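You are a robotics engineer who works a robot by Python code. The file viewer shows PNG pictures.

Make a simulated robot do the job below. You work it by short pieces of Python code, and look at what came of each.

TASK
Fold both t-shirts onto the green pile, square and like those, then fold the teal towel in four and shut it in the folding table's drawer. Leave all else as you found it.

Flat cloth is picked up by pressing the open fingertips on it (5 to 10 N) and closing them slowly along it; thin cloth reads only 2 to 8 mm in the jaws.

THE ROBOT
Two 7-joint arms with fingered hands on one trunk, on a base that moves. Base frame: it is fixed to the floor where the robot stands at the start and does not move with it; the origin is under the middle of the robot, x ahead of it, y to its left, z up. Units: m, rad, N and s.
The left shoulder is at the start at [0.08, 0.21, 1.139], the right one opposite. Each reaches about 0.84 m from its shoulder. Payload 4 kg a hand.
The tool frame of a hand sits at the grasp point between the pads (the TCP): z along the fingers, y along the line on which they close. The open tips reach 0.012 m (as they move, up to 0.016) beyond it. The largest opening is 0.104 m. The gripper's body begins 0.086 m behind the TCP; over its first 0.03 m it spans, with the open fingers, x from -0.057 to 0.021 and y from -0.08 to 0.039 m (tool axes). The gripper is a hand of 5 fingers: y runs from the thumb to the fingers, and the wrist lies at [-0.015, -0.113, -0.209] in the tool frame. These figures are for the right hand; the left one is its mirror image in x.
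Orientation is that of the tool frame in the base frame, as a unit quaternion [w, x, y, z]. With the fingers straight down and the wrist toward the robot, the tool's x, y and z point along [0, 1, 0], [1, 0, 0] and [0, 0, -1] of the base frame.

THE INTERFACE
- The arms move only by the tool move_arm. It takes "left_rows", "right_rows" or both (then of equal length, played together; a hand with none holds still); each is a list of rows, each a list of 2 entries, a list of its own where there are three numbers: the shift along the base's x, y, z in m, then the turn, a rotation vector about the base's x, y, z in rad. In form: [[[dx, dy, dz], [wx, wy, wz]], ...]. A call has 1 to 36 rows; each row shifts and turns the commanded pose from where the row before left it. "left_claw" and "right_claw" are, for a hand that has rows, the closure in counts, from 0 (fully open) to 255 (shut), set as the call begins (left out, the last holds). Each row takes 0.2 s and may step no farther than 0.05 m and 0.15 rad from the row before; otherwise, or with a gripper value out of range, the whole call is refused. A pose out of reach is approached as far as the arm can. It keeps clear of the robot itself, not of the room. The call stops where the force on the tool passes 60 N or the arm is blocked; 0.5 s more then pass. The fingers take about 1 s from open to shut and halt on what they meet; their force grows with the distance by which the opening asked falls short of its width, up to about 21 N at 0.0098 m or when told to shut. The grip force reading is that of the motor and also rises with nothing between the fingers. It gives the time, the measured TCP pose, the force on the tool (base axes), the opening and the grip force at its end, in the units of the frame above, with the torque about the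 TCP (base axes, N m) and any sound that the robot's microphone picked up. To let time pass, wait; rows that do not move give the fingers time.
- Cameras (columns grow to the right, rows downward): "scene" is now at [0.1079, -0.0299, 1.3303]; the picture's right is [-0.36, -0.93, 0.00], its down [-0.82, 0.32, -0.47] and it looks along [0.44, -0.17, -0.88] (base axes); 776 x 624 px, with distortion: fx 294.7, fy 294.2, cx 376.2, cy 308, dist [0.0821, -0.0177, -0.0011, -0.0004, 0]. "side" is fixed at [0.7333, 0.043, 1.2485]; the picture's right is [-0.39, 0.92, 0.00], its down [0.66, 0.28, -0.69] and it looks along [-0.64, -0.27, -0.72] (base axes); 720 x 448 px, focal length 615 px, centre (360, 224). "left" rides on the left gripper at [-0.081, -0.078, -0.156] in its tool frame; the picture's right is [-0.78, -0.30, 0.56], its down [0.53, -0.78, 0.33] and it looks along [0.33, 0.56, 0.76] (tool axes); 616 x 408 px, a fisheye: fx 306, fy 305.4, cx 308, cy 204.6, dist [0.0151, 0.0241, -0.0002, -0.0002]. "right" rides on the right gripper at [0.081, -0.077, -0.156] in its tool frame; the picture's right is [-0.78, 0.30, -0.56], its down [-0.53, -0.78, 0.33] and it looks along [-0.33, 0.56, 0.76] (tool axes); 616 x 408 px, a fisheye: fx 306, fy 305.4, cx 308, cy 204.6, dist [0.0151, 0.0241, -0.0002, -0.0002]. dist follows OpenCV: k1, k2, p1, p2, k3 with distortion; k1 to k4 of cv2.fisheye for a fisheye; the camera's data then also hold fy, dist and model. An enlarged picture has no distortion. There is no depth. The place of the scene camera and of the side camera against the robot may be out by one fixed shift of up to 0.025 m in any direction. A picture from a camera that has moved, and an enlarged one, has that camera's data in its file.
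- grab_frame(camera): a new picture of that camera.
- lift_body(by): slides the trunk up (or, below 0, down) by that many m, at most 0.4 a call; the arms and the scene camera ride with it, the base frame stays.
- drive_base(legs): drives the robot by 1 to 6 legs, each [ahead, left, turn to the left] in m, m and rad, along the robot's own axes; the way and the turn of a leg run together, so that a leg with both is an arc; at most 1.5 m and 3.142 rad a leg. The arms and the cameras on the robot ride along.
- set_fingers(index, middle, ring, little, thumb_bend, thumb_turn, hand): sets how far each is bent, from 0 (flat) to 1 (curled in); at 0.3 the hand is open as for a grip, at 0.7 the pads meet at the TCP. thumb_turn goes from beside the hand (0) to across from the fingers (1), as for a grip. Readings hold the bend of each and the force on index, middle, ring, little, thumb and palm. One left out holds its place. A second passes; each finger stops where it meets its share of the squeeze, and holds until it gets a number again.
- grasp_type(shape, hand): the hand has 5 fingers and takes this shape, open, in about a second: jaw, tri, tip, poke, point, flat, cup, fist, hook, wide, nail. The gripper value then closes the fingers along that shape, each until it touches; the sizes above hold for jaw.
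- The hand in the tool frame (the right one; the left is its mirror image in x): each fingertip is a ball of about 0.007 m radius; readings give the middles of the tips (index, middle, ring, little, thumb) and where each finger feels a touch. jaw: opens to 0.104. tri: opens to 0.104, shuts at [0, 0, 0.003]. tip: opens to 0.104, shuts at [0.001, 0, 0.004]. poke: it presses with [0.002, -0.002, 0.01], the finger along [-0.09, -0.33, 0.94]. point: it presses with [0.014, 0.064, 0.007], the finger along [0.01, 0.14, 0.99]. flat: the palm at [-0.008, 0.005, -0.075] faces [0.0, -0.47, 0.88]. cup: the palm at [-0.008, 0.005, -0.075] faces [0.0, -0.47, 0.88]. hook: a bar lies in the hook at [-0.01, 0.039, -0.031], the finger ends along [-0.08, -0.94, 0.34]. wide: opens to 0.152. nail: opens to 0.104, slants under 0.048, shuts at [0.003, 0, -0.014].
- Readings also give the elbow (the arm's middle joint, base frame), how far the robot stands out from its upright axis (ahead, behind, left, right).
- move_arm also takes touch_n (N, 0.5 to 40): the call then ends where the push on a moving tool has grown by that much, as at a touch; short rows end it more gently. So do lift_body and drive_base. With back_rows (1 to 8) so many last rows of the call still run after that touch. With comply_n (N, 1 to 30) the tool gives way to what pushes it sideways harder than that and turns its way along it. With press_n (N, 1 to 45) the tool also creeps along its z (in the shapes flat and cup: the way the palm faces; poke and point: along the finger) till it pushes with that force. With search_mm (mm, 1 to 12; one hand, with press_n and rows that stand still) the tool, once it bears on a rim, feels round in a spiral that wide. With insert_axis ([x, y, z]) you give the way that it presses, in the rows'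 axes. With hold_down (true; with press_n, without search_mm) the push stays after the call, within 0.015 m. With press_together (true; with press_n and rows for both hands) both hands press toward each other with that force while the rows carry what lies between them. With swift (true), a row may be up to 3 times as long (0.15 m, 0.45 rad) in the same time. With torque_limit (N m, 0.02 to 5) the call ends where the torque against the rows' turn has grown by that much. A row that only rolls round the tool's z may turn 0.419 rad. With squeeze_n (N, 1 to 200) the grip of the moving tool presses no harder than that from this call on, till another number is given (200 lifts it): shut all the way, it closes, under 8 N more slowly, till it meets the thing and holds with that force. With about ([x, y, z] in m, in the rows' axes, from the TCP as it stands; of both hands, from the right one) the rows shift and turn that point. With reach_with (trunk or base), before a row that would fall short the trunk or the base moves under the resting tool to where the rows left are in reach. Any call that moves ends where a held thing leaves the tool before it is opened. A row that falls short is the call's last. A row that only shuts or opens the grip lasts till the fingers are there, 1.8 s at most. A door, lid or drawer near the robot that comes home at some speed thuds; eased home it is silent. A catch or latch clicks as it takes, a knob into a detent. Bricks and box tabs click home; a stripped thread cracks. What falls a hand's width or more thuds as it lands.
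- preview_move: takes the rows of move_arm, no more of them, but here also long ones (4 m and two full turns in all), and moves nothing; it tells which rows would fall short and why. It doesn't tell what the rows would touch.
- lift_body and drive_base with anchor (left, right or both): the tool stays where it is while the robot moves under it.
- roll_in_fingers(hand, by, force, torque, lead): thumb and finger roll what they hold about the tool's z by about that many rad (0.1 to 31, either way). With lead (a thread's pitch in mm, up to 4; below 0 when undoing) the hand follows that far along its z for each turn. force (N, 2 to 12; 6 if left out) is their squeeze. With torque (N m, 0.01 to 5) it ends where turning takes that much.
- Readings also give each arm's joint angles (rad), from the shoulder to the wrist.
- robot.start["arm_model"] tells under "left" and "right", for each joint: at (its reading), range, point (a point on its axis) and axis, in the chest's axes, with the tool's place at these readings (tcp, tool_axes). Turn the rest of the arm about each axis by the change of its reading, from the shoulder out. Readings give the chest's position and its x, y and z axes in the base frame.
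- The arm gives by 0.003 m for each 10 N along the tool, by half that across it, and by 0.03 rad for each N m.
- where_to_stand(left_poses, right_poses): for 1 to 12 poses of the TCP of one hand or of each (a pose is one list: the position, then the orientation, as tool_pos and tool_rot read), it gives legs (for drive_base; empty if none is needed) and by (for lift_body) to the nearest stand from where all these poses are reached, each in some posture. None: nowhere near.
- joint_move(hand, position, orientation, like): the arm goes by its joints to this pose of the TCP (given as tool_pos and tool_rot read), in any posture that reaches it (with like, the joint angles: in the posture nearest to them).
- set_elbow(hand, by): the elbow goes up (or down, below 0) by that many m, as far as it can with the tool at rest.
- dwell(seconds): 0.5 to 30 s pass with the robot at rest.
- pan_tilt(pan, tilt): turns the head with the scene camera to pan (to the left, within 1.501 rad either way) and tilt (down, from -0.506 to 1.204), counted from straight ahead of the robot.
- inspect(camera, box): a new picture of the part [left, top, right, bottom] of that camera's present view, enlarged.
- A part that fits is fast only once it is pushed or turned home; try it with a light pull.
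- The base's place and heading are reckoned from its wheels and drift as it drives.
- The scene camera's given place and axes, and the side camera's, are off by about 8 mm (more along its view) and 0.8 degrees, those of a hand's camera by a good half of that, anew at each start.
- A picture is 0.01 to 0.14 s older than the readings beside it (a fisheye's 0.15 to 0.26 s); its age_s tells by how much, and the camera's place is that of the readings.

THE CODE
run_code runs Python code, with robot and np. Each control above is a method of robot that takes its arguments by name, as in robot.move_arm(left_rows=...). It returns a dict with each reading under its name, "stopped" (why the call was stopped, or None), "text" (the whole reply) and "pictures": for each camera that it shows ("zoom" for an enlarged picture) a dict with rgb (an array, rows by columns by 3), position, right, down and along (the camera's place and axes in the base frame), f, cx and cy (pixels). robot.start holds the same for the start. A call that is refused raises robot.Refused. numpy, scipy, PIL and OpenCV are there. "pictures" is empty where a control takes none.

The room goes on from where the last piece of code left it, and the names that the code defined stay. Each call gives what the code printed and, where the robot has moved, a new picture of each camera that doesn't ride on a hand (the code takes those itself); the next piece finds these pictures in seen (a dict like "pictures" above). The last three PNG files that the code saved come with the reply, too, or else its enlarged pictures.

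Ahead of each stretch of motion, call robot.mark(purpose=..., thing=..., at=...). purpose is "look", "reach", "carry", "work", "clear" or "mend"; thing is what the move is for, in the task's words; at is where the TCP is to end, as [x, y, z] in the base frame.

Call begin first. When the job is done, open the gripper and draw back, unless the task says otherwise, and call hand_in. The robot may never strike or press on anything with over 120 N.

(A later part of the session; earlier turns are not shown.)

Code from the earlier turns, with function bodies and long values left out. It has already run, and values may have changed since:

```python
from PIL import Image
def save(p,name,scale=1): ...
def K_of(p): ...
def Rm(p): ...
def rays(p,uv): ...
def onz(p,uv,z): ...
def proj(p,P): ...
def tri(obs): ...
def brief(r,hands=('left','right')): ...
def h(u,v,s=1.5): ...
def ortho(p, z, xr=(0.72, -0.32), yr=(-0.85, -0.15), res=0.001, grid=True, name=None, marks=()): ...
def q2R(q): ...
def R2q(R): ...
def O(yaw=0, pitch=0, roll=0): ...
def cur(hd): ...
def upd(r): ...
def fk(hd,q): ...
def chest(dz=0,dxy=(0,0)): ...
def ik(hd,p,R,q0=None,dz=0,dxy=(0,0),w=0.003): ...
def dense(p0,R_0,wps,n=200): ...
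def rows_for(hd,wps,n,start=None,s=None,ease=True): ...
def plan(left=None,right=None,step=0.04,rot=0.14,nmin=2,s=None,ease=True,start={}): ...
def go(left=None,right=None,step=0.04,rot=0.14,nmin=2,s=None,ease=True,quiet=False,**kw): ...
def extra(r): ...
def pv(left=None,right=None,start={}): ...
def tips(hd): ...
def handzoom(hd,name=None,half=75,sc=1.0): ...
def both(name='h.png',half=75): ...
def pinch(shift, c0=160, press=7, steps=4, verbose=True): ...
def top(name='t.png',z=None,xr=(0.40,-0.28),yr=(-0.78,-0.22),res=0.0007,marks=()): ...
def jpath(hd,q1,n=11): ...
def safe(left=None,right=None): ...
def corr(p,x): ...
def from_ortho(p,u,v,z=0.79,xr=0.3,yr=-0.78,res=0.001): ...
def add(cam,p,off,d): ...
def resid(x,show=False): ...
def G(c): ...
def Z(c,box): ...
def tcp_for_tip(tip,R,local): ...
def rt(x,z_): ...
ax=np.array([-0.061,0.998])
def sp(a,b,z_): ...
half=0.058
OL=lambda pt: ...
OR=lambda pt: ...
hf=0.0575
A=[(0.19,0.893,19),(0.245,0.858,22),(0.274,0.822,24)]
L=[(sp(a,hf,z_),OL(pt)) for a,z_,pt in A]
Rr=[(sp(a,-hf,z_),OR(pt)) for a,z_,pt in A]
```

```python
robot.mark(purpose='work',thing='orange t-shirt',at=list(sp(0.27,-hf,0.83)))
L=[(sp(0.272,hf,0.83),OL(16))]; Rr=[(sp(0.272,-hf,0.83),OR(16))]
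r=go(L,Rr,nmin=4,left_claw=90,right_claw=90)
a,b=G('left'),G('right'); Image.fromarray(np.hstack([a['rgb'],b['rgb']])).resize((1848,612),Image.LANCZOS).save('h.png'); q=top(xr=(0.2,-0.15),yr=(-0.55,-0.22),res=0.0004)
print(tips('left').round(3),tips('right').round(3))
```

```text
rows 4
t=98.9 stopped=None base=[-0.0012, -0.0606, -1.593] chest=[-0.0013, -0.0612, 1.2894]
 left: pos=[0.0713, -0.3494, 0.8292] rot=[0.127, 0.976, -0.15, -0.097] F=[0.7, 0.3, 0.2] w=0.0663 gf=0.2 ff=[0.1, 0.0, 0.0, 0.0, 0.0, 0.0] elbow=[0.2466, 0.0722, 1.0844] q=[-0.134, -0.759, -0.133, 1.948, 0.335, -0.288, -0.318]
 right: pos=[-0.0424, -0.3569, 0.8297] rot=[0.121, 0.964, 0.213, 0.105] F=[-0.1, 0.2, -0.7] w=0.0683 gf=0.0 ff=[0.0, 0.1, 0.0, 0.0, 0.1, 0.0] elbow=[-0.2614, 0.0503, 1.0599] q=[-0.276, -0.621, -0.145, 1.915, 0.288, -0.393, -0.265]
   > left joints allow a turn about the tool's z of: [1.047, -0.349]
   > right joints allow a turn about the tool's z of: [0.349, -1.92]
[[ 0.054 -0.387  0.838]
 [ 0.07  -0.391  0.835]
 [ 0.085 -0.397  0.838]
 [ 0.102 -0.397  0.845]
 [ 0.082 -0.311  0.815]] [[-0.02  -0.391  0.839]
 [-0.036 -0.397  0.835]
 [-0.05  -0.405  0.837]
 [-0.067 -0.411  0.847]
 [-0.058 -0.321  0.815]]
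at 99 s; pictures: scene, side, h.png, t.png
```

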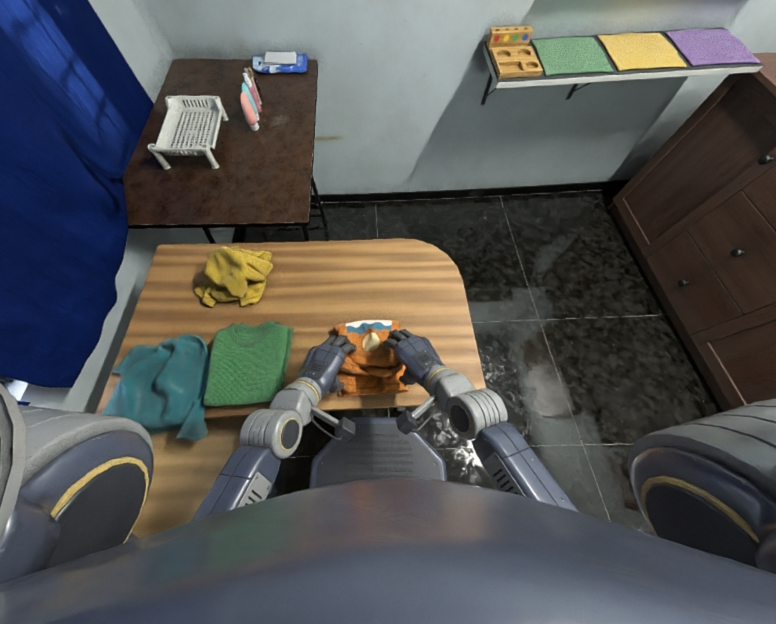

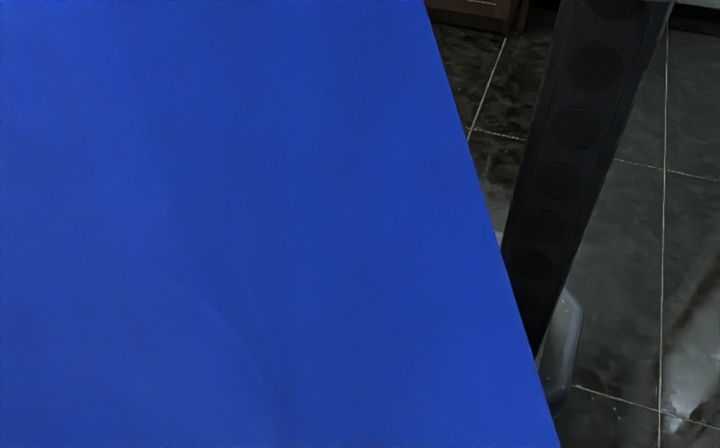

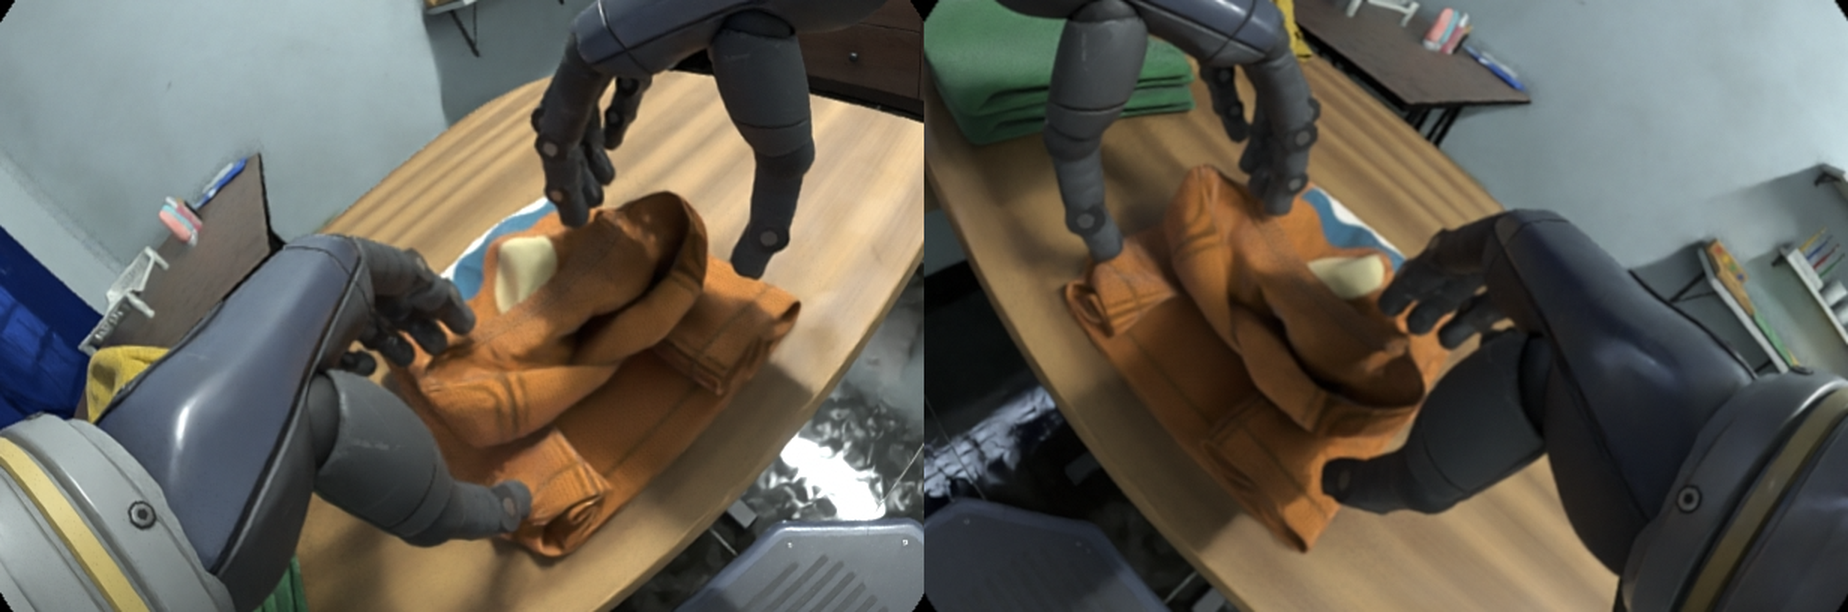

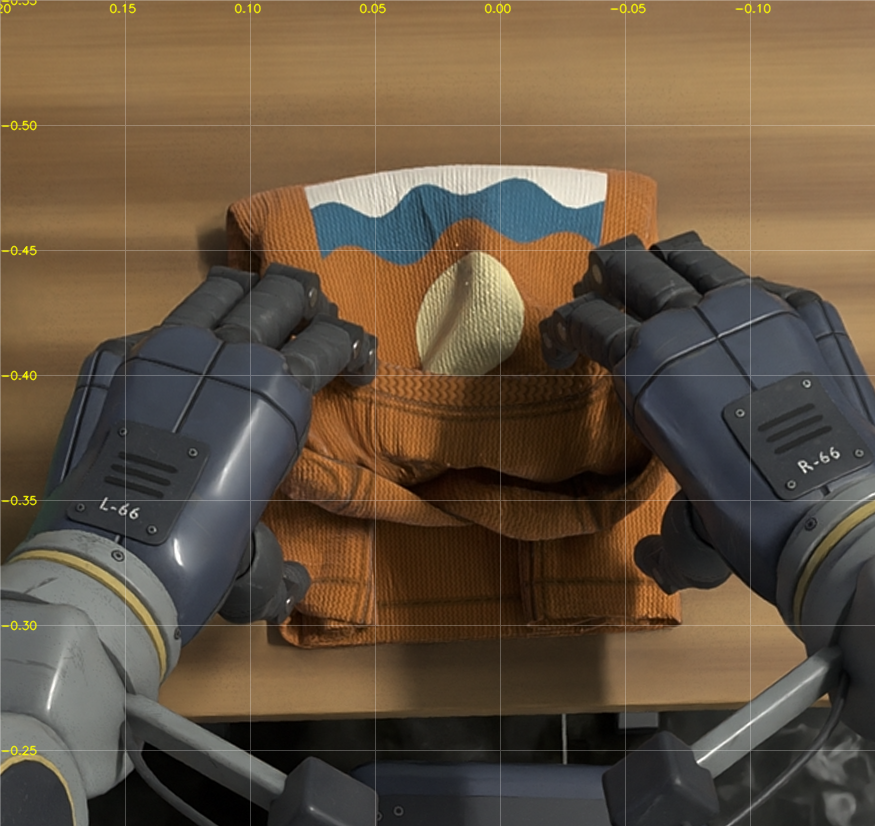

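```python
za=q; zl_=Z('left',[220,110,560,400]); zr_=Z('right',[56,100,396,390])
rows_=[]
for zz in (0.80,0.815):
    rows_.append(np.hstack([ortho(p_,zz,xr=(0.13,-0.11),yr=(-0.5,-0.27),res=0.0004) for p_ in (zl_,za,zr_)]))
Image.fromarray(np.vstack(rows_)).save('a.png')
```

```text
at 99 s; pictures: a.png
```

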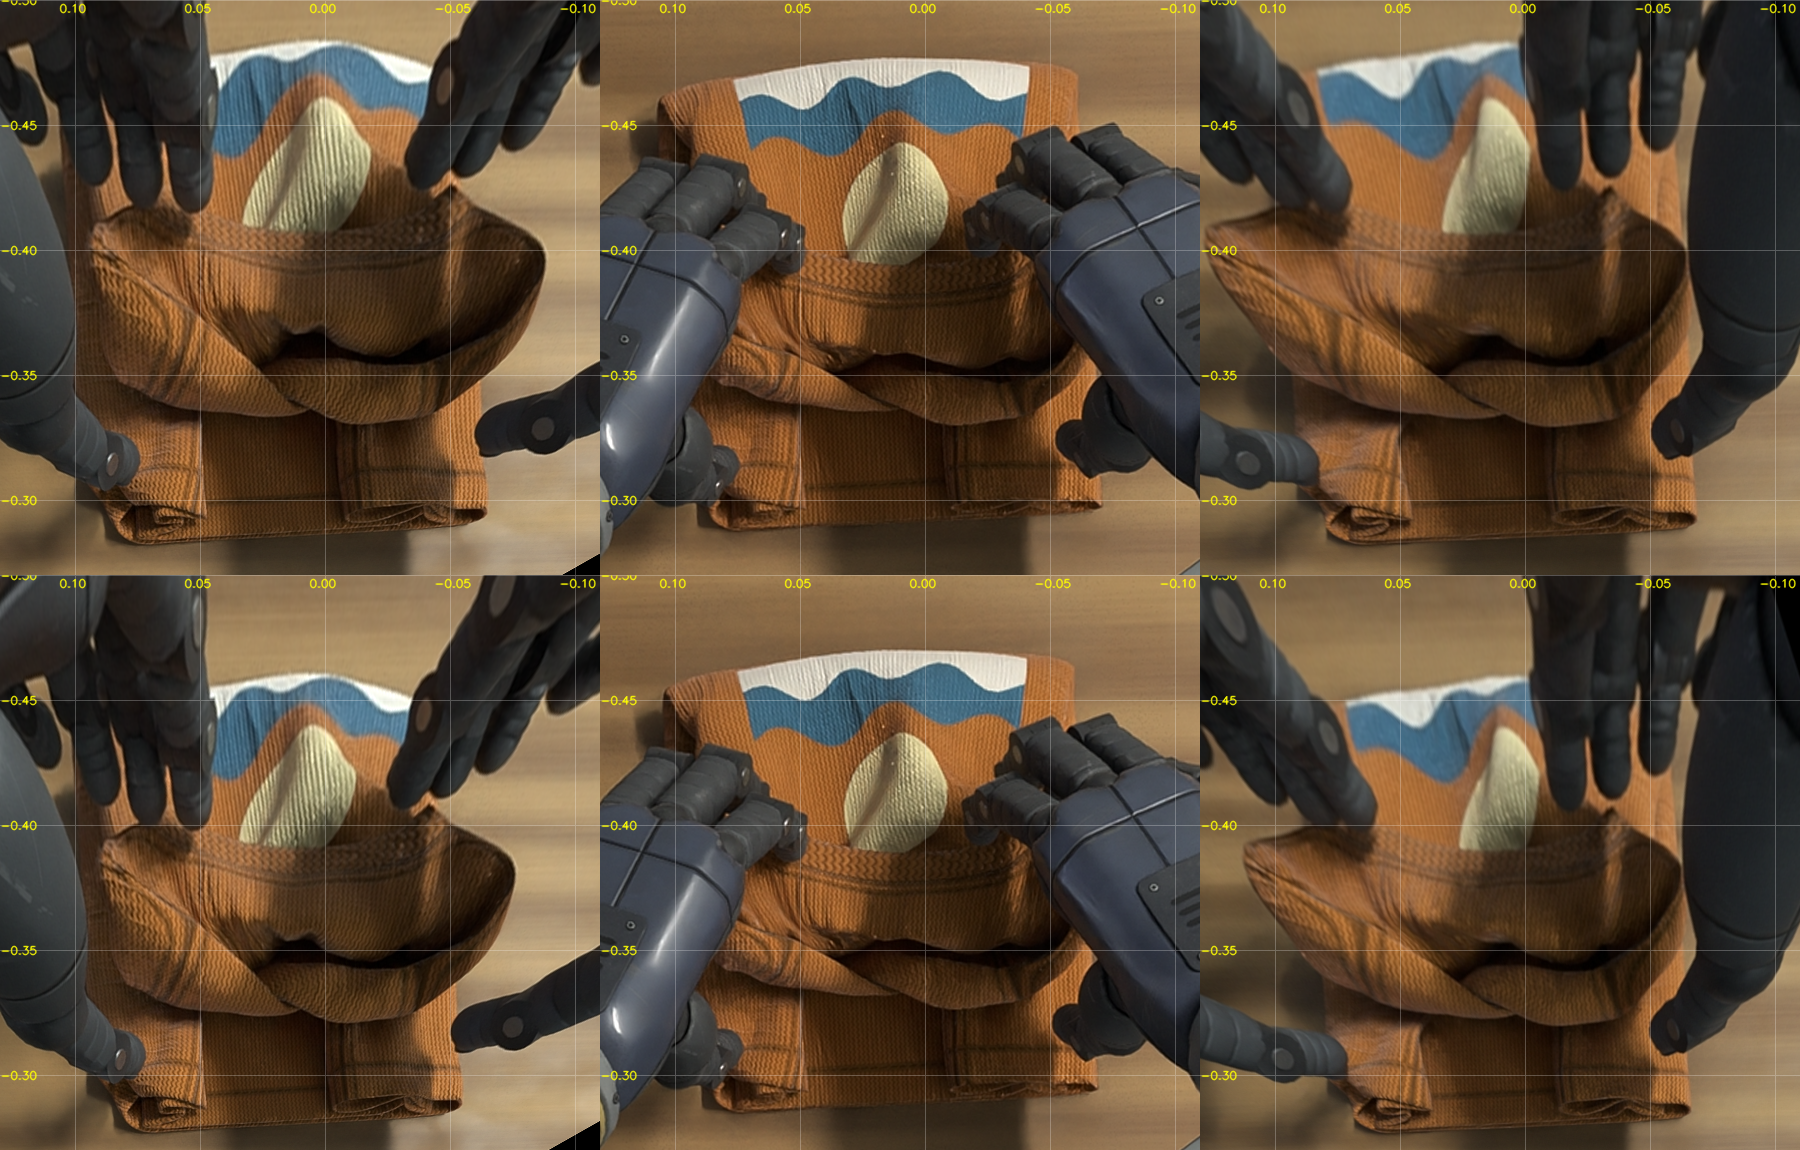

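```python
OL2=lambda pt: O(-26+3.5,pt,-9); OR2=lambda pt: O(26+3.5,pt,9)
def rk(a,z_,pt,b=0.047):
    return (tcp_for_tip(sp(a,b,z_),OL2(pt),[0.011,0.059,0.004]),OL2(pt)),(tcp_for_tip(sp(a,-b,z_),OR2(pt),[-0.011,0.059,0.004]),OR2(pt))
W=[rk(0.203,0.828,4),rk(0.206,0.808,-5),rk(0.235,0.809,-6),rk(0.268,0.824,-4),rk(0.303,0.821,0),rk(0.338,0.810,0)]
L=[w[0] for w in W]; Rr=[w[1] for w in W]
robot.mark(purpose='work',thing='orange t-shirt',at=list(Rr[-1][0]))
if safe(L,Rr):
    r=go(L,Rr,step=0.016,rot=0.1,s=[0,.17,.3,.46,.64,.82,1],left_claw=0,right_claw=0)
    a,b=G('left'),G('right'); Image.fromarray(np.hstack([a['rgb'],b['rgb']])).resize((1848,612),Image.LANCZOS).save('h.png'); q=top(xr=(0.2,-0.15),yr=(-0.55,-0.22),res=0.0004)
```

```text
rows 17
t=102.9 stopped=None base=[-0.0012, -0.0606, -1.593] chest=[-0.0013, -0.0607, 1.2886]
 left: pos=[0.0697, -0.2263, 0.8159] rot=[-0.017, 0.978, -0.194, -0.078] F=[-0.6, 0.3, -0.1] w=0.0995 gf=0.1 ff=[0.1, 0.1, 0.1, 0.1, 0.0, 0.1] elbow=[0.2597, 0.1136, 1.1428] q=[-0.157, -1.009, -0.208, 2.063, 0.108, -0.445, -0.183]
 right: pos=[-0.0569, -0.2328, 0.8169] rot=[-0.02, 0.964, 0.252, 0.075] F=[0.8, -0.6, 0.3] w=0.0969 gf=0.0 ff=[0.1, 0.0, 0.1, 0.0, 0.0, 0.0] elbow=[-0.2892, 0.0959, 1.1142] q=[-0.319, -0.873, -0.218, 2.054, 0.068, -0.562, -0.124]
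   > left joints allow a turn about the tool's z of: [2.967, -0.349]
   > right joints allow a turn about the tool's z of: [0.349, -2.443]
at 106 s; pictures: scene, side, h.png, t.png
```

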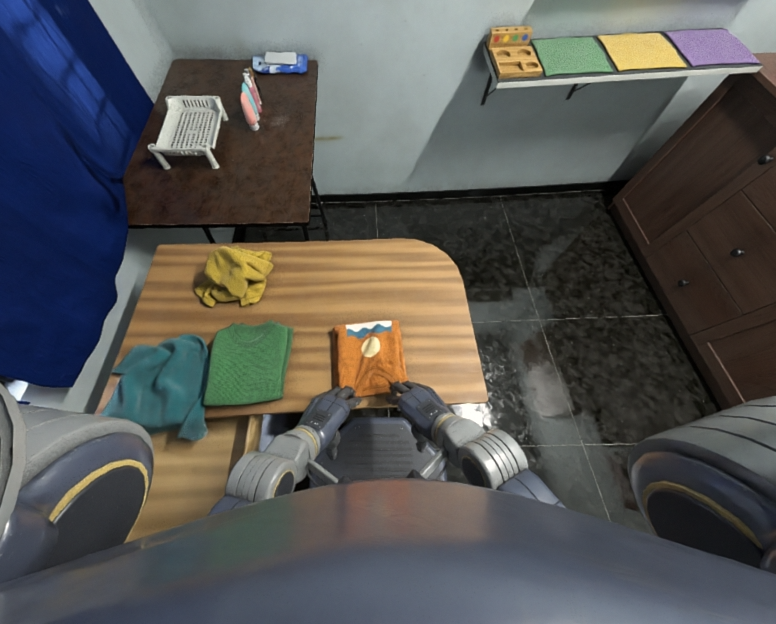

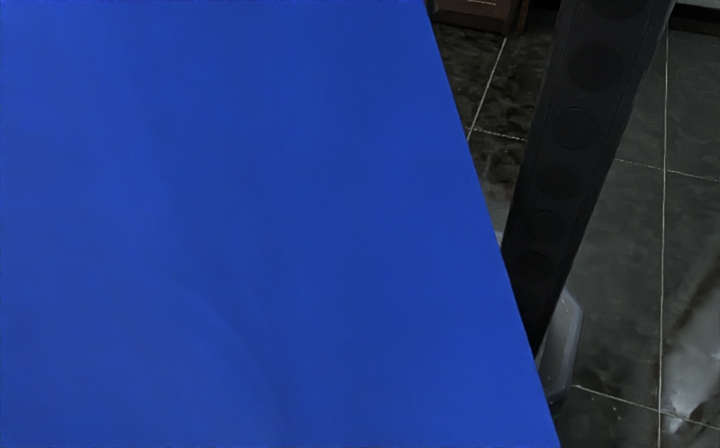

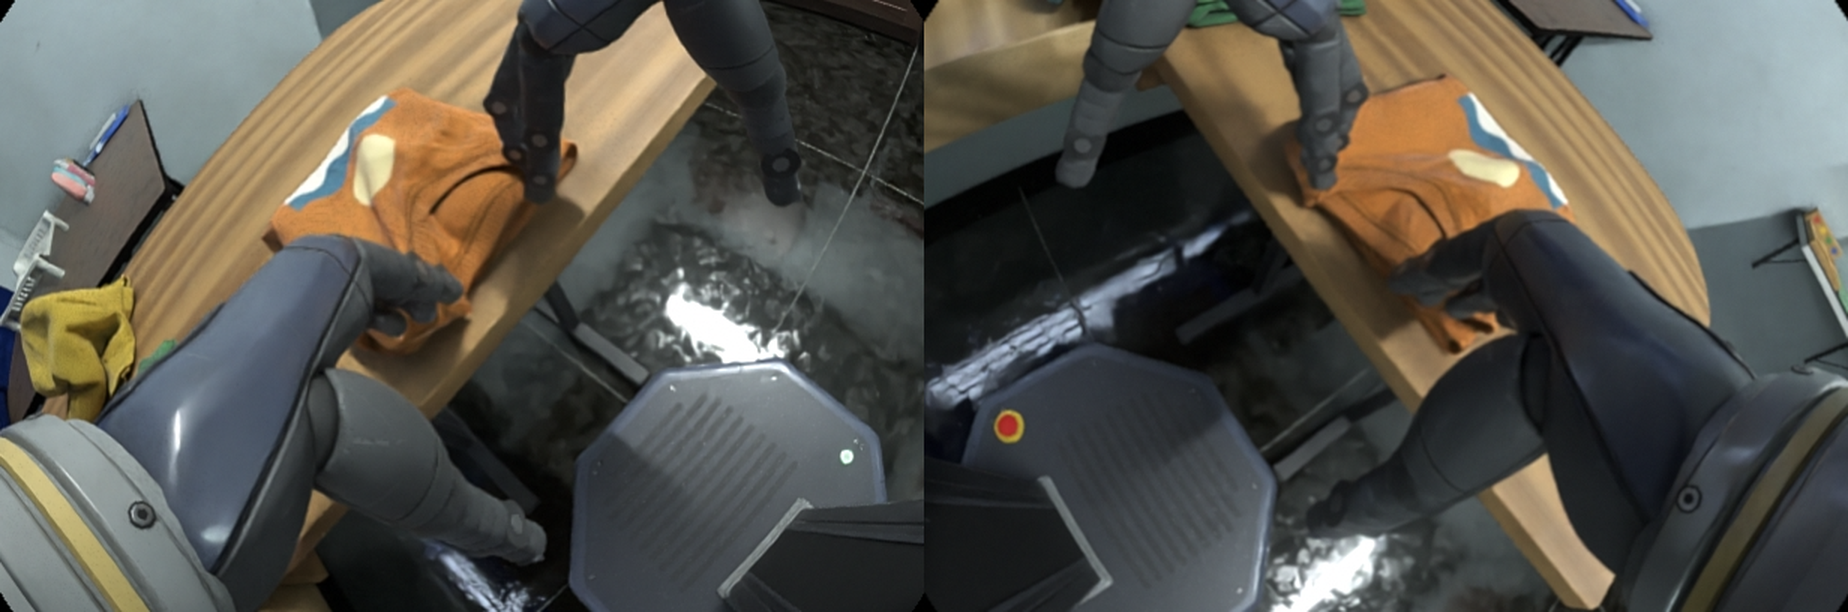

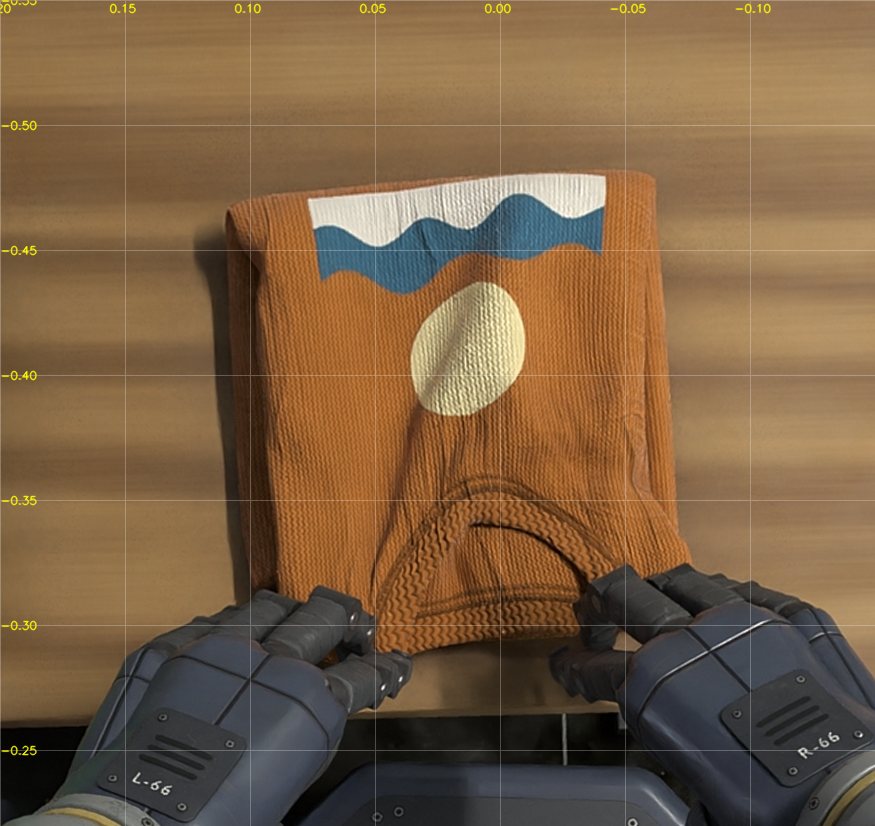

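```python
C0=np.array([0.016,-0.385]); C1=np.array([0.02,-0.43])
L=[((0.08,-0.245,0.86),O(-22,0,-5)),((0.13,-0.38,0.89),O(-22,0,-5)),((0.21,-0.52,0.89),O(-22,0,-5))]
Rr=[((-0.05,-0.25,0.857),O(22,0,5)),((-0.005,-0.345,0.858),O(12,0,0)),((C0[0]+0.002,C0[1],0.832),O(5))]
R2=[((*(C0+(C1-C0)*t),0.803),O(5+177*t)) for t in np.linspace(0,1,7)]
pv(L+[L[-1]]*0,Rr)
pv(None,Rr+R2)
q0=None
for p_,R_ in Rr+R2:
    q0,e,el,wr=ik('right',p_,R_,q0=q0); print(q0.round(2),round(e,4),el.round(2),wr.round(2))
```

```text
every row is in reach
left fingertips at the last pose, as now bent (base frame): [[0.183, -0.571, 0.887], [0.198, -0.578, 0.884], [0.213, -0.584, 0.887], [0.23, -0.589, 0.905], [0.233, -0.465, 0.887]]
right fingertips at the last pose, as now bent (base frame): [[0.029, -0.44, 0.828], [0.012, -0.446, 0.828], [-0.004, -0.448, 0.831], [-0.02, -0.447, 0.851], [0.013, -0.327, 0.83]]
every row is in reach
right fingertips at the last pose, as now bent (base frame): [[0.012, -0.377, 0.799], [0.029, -0.372, 0.799], [0.046, -0.37, 0.802], [0.061, -0.373, 0.822], [0.022, -0.49, 0.801]]
[-0.04 -0.94 -0.43  2.18 -0.23 -0.66 -0.05] 0.0001 [-0.23  0.12  1.13] [-0.12 -0.16  1.06]
[ 0.49 -0.71 -0.92  1.97 -0.63 -0.87  0.14] 0.0001 [-0.13  0.05  1.07] [-0.04 -0.24  1.07]
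[ 0.76 -0.67 -1.12  1.76 -0.78 -0.83  0.31] 0.0001 [-0.09  0.02  1.06] [-0.01 -0.27  1.04]
[ 0.75 -0.65 -1.08  1.68 -0.78 -0.75  0.34] 0.0 [-0.09  0.01  1.05] [-0.01 -0.27  1.01]
[ 0.51 -0.35 -0.93  1.72 -0.12 -0.88 -0.28] 0.0001 [-0.17 -0.03  1.01] [-0.06 -0.31  1.01]
[ 0.49 -0.12 -0.9   1.64  0.37 -1.1  -0.84] 0.0001 [-0.2  -0.09  0.99] [-0.09 -0.36  1.01]
[ 0.38  0.19 -0.94  1.45  0.75 -1.3  -1.2 ] 0.0001 [-0.25 -0.17  0.99] [-0.09 -0.43  1.01]
[ 0.18  0.47 -0.93  1.2   1.02 -1.47 -1.56] 0.0001 [-0.25 -0.25  1.02] [-0.07 -0.49  1.01]
[-0.04  0.69 -0.96  0.92  1.16 -1.63 -1.97] 0.0001 [-0.23 -0.32  1.05] [-0.02 -0.53  1.01]
[-0.25  0.85 -1.03  0.66  1.17 -1.76 -2.39] 0.0001 [-0.18 -0.35  1.08] [ 0.04 -0.54  1.01]
at 108 s; pictures: scene, side
```

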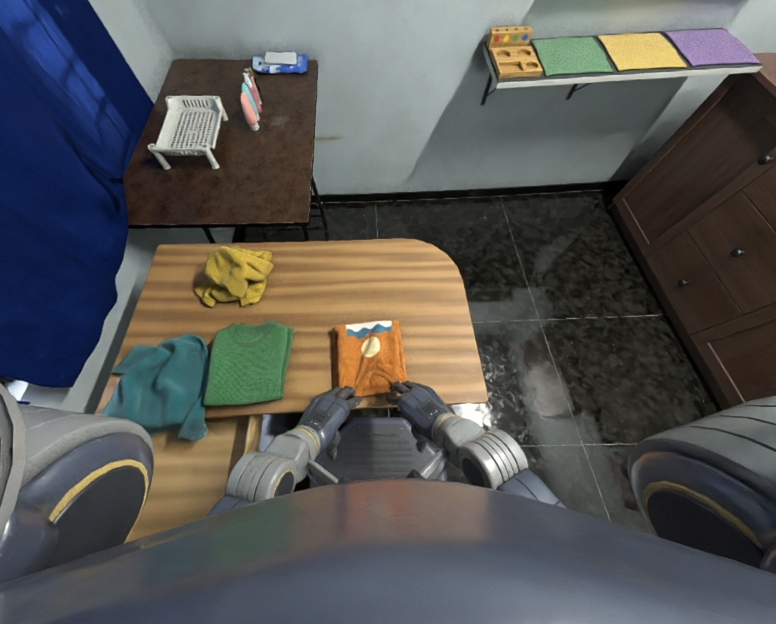

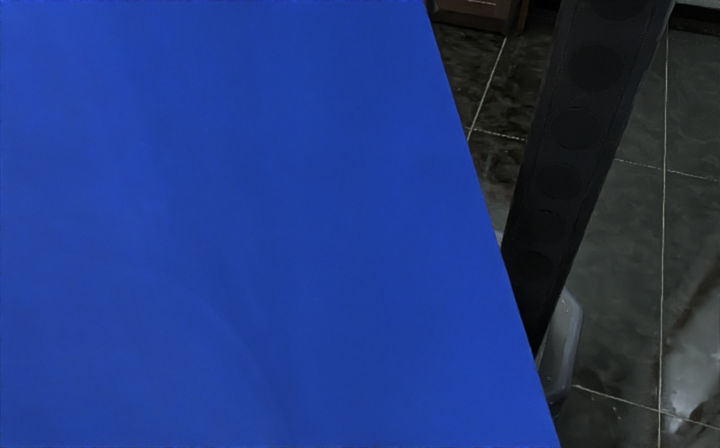

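```python
C0=np.array([0.016,-0.391]); C1=np.array([0.03,-0.43])
L=[((0.09,-0.25,0.86),O(-28,0,-5)),((0.16,-0.39,0.89),O(-30,0,-5)),((0.235,-0.53,0.895),O(-25,0,-5))]
Rr=[((-0.055,-0.25,0.857),O(26,0,5)),((-0.012,-0.35,0.858),O(18,0,0)),((C0[0]+0.002,C0[1],0.826),O(8))]
robot.mark(purpose='reach',thing='orange t-shirt',at=[0.018,-0.391,0.803])
if safe(L,Rr):
    r=go(L,Rr,s=[0,.25,.65,1])
    r=upd(robot.move_arm(right_rows=[[[0,0,-0.003],[0,0,0]]]*12,touch_n=2.5)); brief(r,['right'])
    q=top('a.png',xr=(0.2,-0.15),yr=(-0.55,-0.22),res=0.0005)
    robot.mark(purpose='work',thing='orange t-shirt',at=[0.03,-0.43,0.803])
    stepd=np.r_[(C1-C0)*35/177/6,0]
    r=upd(robot.move_arm(right_rows=[[stepd.tolist(),[0,0,np.radians(35/6)]]]*6,press_n=3)); brief(r,['right']); extra(r)
    q=top(xr=(0.2,-0.15),yr=(-0.55,-0.22),res=0.0005); a,b=G('left'),G('right'); Image.fromarray(np.hstack([a['rgb'],b['rgb']])).resize((1848,612),Image.LANCZOS).save('h.png')
```

```text
rows 15
t=113.6 stopped=None base=[-0.0011, -0.0606, -1.593] chest=[-0.002, -0.0632, 1.2887]
 left: pos=[0.2355, -0.5301, 0.8945] rot=[-0.006, 0.975, -0.219, -0.043] F=[1.3, 0.3, 0.2] w=0.0995 gf=0.0 ff=[0.1, 0.1, 0.1, 0.0, 0.0, 0.0] elbow=[0.1687, -0.1992, 0.9936] q=[-0.358, 0.251, 0.866, 1.709, 0.37, -1.527, -0.864]
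 right: pos=[0.0186, -0.3928, 0.8269] rot=[0.002, 0.997, 0.071, -0.002] F=[0.1, -0.3, 0.3] w=0.0969 gf=0.0 ff=[0.0, 0.0, 0.0, 0.0, 0.0, 0.0] elbow=[-0.1627, -0.021, 1.017] q=[0.529, -0.398, -1.138, 1.747, -0.658, -0.986, 0.499]
   > left joints allow a turn about the tool's z of: [2.967, -2.269]
   > right joints allow a turn about the tool's z of: [0.175, -4.189]
t=116.8 stopped=stopped in row 12 (right hand): the force on the tool changed by as much as was asked; the commanded pose now lies on the row's line, as far along as the tool got base=[-0.0011, -0.0606, -1.593] chest=[-0.002, -0.0635, 1.2887]
 right: pos=[0.0192, -0.392, 0.7963] rot=[0.003, 0.997, 0.071, -0.002] F=[0.2, -0.2, 1.7] w=0.0964 gf=0.0 ff=[0.1, 0.1, 0.0, 0.0, 0.0, 0.0] elbow=[-0.1688, -0.022, 1.014] q=[0.515, -0.393, -1.096, 1.658, -0.672, -0.895, 0.541]
t=119.7 stopped=None base=[-0.0012, -0.0606, -1.593] chest=[-0.0024, -0.0633, 1.2887]
 right: pos=[0.0226, -0.4002, 0.7957] rot=[0.003, 0.93, 0.368, 0.001] F=[-0.3, 0.1, 3.3] w=0.0918 gf=0.0 ff=[0.0, 0.0, 0.0, 0.1, 0.0, 0.0] elbow=[-0.2047, -0.0591, 1.0005] q=[0.237, -0.206, -0.757, 1.676, 0.061, -0.902, -0.339]
   > right joints allow a turn about the tool's z of: [1.222, -3.491]
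at 122 s; pictures: scene, side, a.png, t.png, h.png
```

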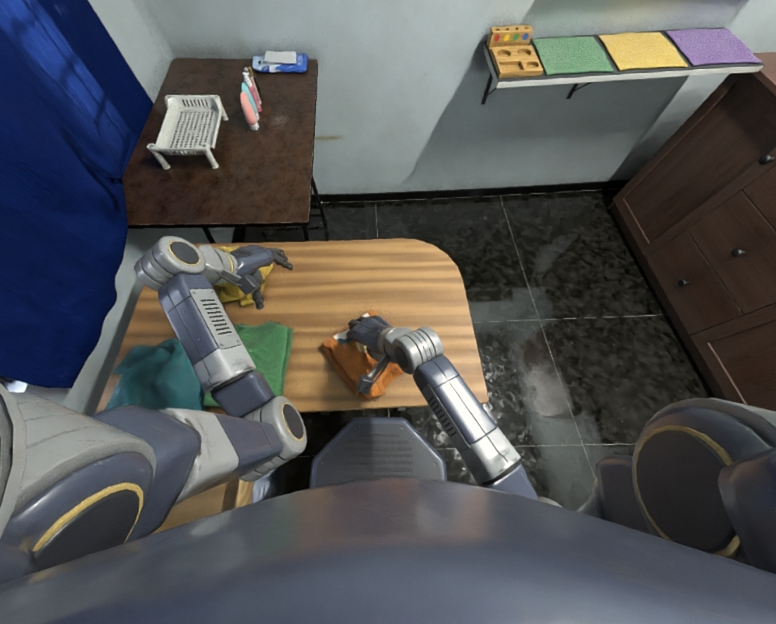

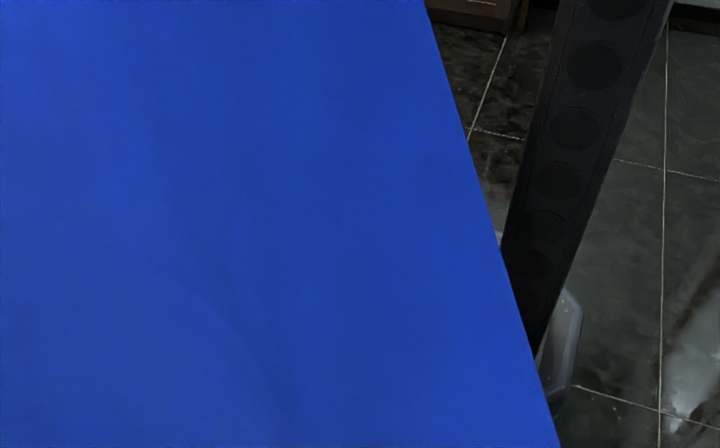

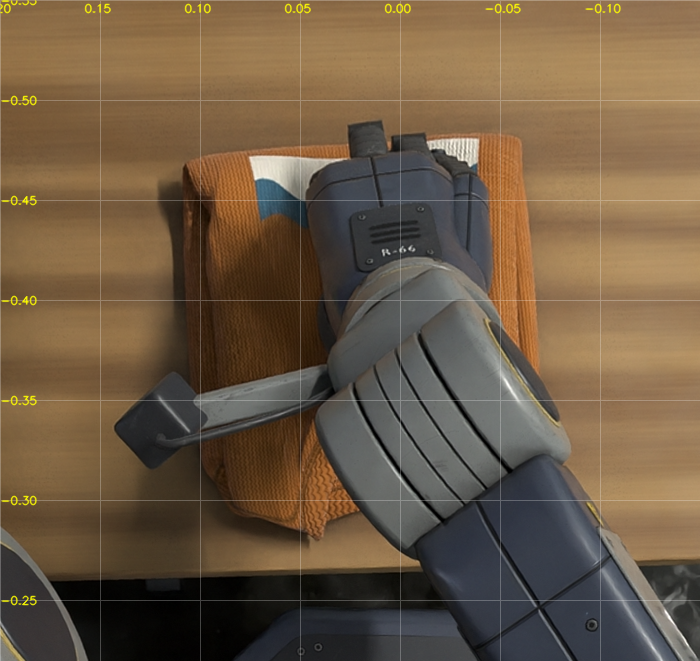

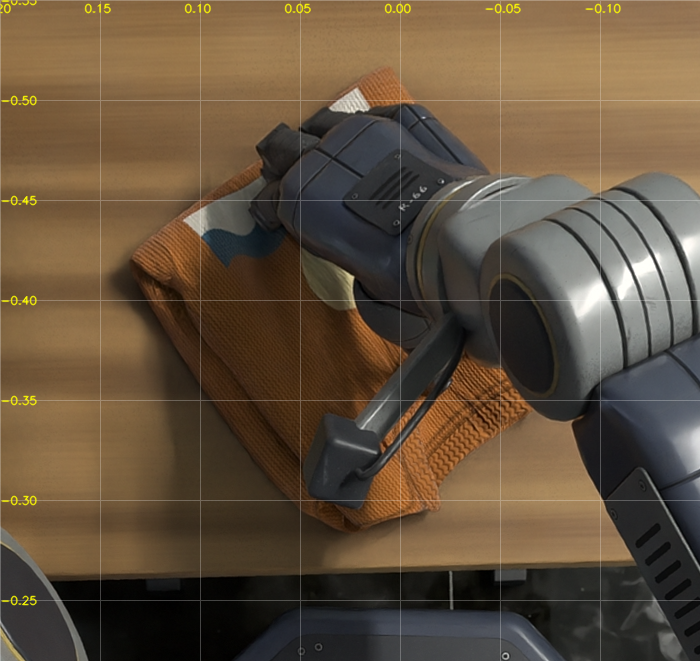

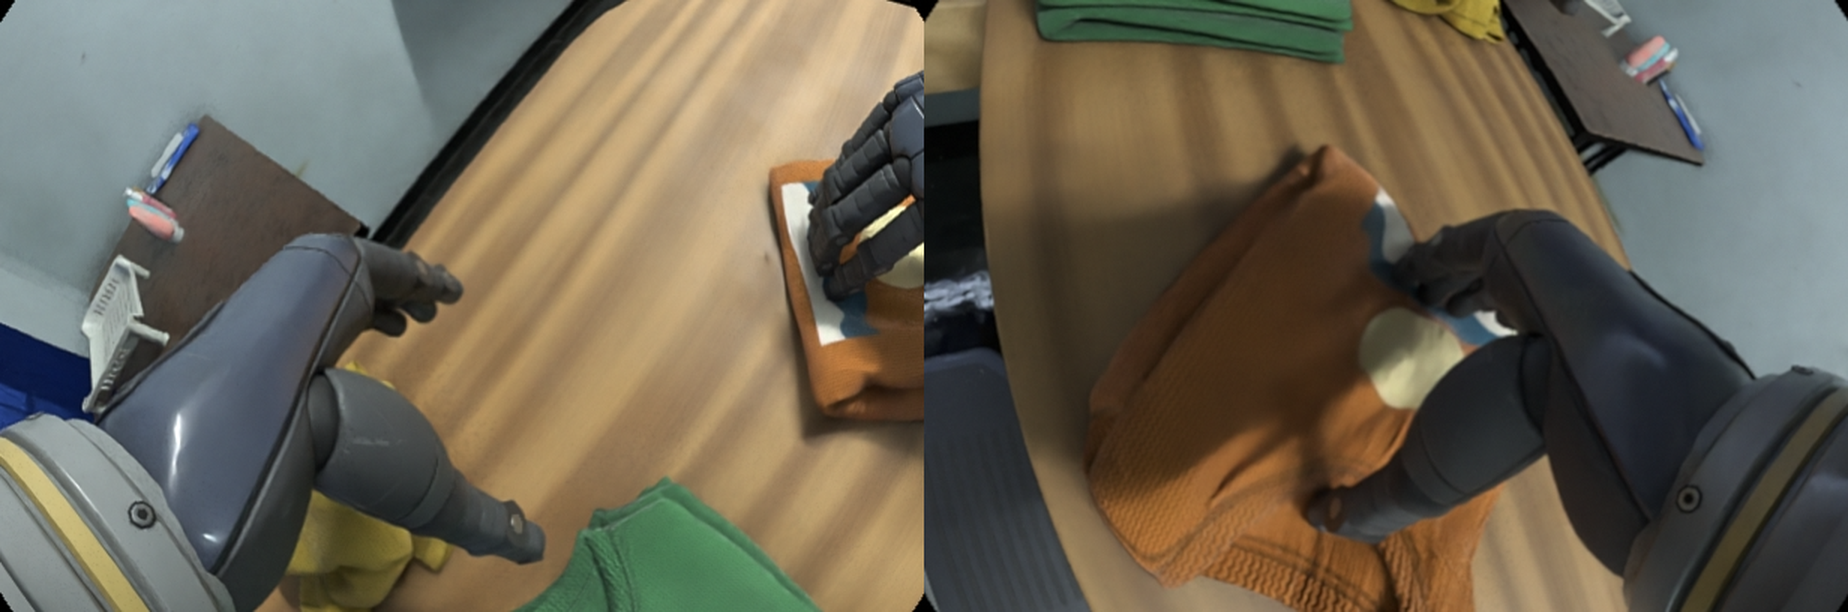

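```python
p,R_=cur('right'); C1=np.array([0.035,-0.42])
n=20; stepd=np.r_[(C1-p[:2])/n,0]; rows=[[stepd.tolist(),[0,0,np.radians(145/n)]]]*n
t=robot.preview_move(right_rows=rows)['text']; print(t[:300])
if t.startswith('every'):
    r=upd(robot.move_arm(right_rows=rows,press_n=3)); brief(r,['right']); extra(r)
    q=top(xr=(0.2,-0.15),yr=(-0.58,-0.25),res=0.0005); a,b=G('left'),G('right'); Image.fromarray(np.hstack([a['rgb'],b['rgb']])).resize((1848,612),Image.LANCZOS).save('h.png')
```

```text
every row is in reach
right fingertips at the last pose, as now bent (base frame): [[0.019, -0.363, 0.793], [0.036, -0.36, 0.791], [0.052, -0.356, 0.795], [0.068, -0.357, 0.814], [0.04, -0.474, 0.792]]
t=129.2 stopped=None base=[-0.0011, -0.0606, -1.593] chest=[-0.0011, -0.0639, 1.2885]
 right: pos=[0.0341, -0.4194, 0.7949] rot=[0.0, -0.073, 0.997, 0.002] F=[-0.5, -0.2, 2.7] w=0.0919 gf=0.0 ff=[0.1, 0.0, 0.0, 0.1, 0.0, 0.1] elbow=[-0.1606, -0.3416, 1.0782] q=[-0.353, 0.824, -0.913, 0.627, 1.056, -1.789, -2.468]
   > right joints allow a turn about the tool's z of: [5.411, -0.698]
at 132 s; pictures: scene, side, t.png, h.png
```

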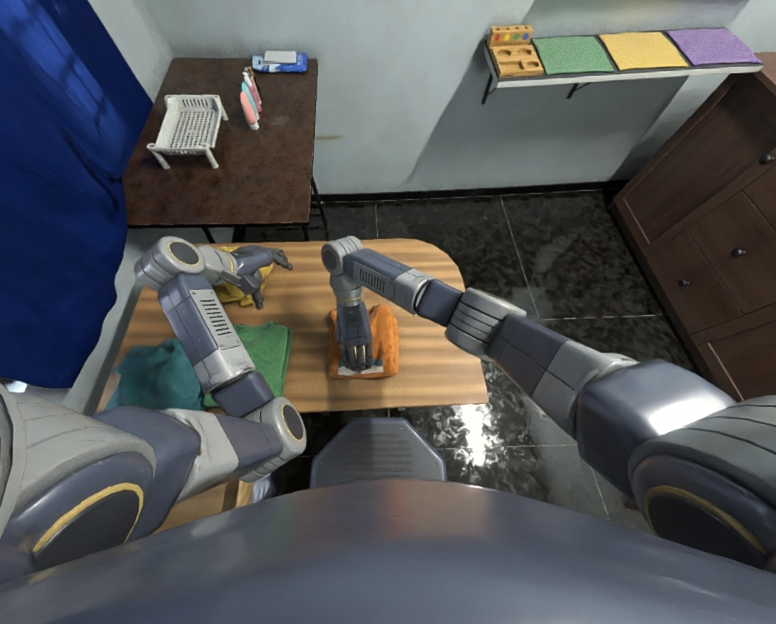

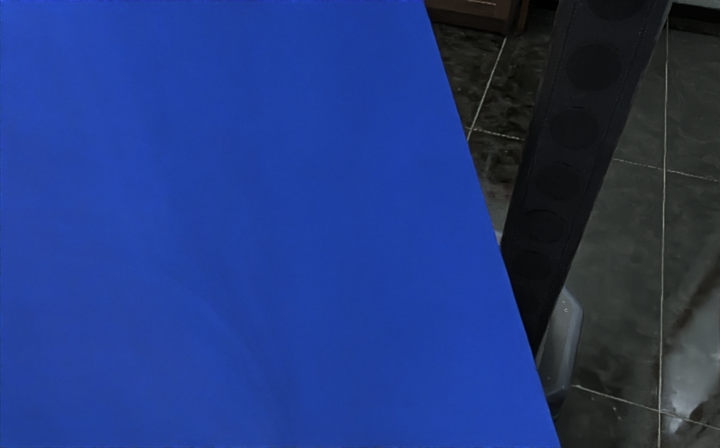

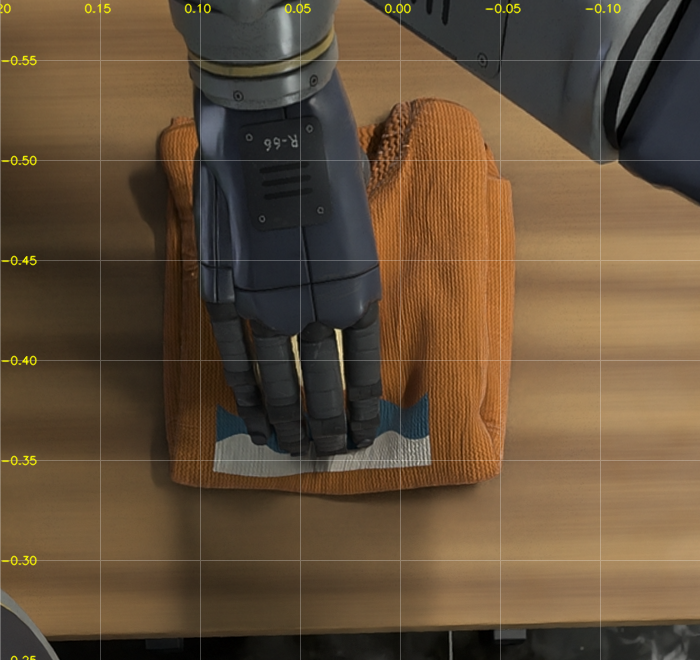

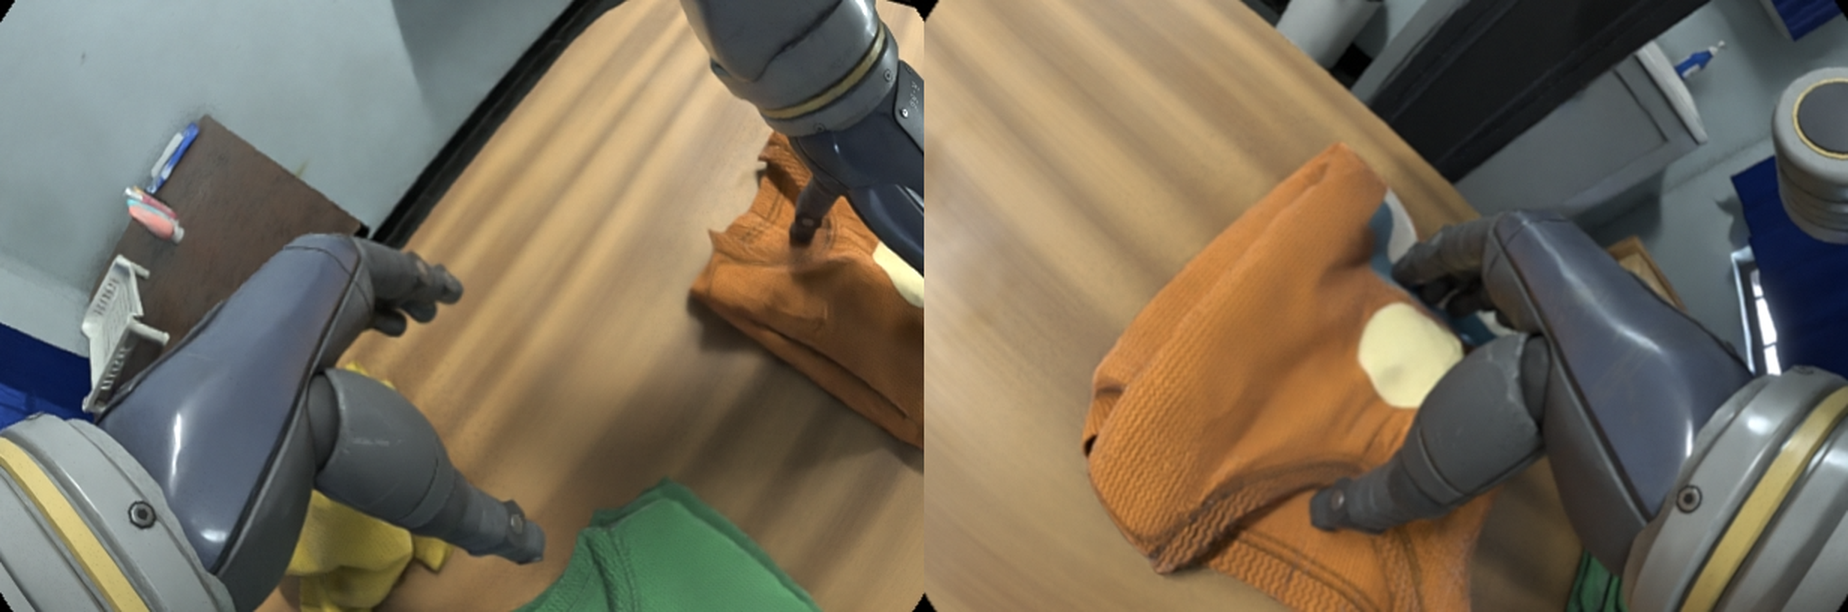

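```python
robot.mark(purpose='reach',thing='orange t-shirt',at=[-0.07,-0.49,0.875])
Rr=[((0.033,-0.42,0.85),O(183)),((0.0,-0.44,0.872),O(135)),((-0.04,-0.465,0.875),O(85)),((-0.085,-0.49,0.875),O(32,0,5))]
L=[((0.23,-0.525,0.893),O(-26,0,-5)),((0.21,-0.515,0.888),O(-28,0,-5)),((0.19,-0.505,0.882),O(-30,0,-5)),((0.165,-0.49,0.875),O(-32,0,-5))]
if safe(L,Rr):
    r=go(L,Rr,s=[0,.16,.44,.72,1],rot=0.148,left_claw=120,right_claw=120)
    q=top(xr=(0.2,-0.15),yr=(-0.58,-0.25),res=0.0005); a,b=G('left'),G('right'); Image.fromarray(np.hstack([a['rgb'],b['rgb']])).resize((1848,612),Image.LANCZOS).save('h.png')
    zl_=Z('left',[280,130,616,408]); zr_=Z('right',[0,130,336,408])
    Image.fromarray(np.hstack([ortho(p_,0.80,xr=(0.15,-0.09),yr=(-0.56,-0.31),res=0.0004) for p_ in (zl_,q,zr_)])).save('a.png')
```

```text
rows 27
t=138.6 stopped=None base=[-0.0012, -0.0606, -1.593] chest=[-0.0019, -0.0622, 1.2889]
 left: pos=[0.1639, -0.4901, 0.8752] rot=[-0.013, 0.96, -0.276, -0.04] F=[1.0, -0.7, 0.1] w=0.0547 gf=0.0 ff=[0.1, 0.0, 0.1, 0.0, 0.0, 0.0] elbow=[0.2015, -0.1278, 0.988] q=[-0.548, 0.007, 0.75, 1.819, 0.476, -1.381, -0.695]
 right: pos=[-0.0856, -0.4904, 0.8736] rot=[-0.014, 0.96, 0.275, 0.044] F=[0.4, 0.0, -0.1] w=0.0541 gf=0.0 ff=[0.0, 0.1, 0.1, 0.0, 0.1, 0.0] elbow=[-0.2196, -0.1275, 0.99] q=[0.279, 0.047, -0.461, 1.778, 0.34, -1.253, -0.375]
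   > left joints allow a turn about the tool's z of: [1.047, -4.014]
   > right joints allow a turn about the tool's z of: [1.745, -3.316]
at 139 s; pictures: scene, side, t.png, h.png, a.png
```

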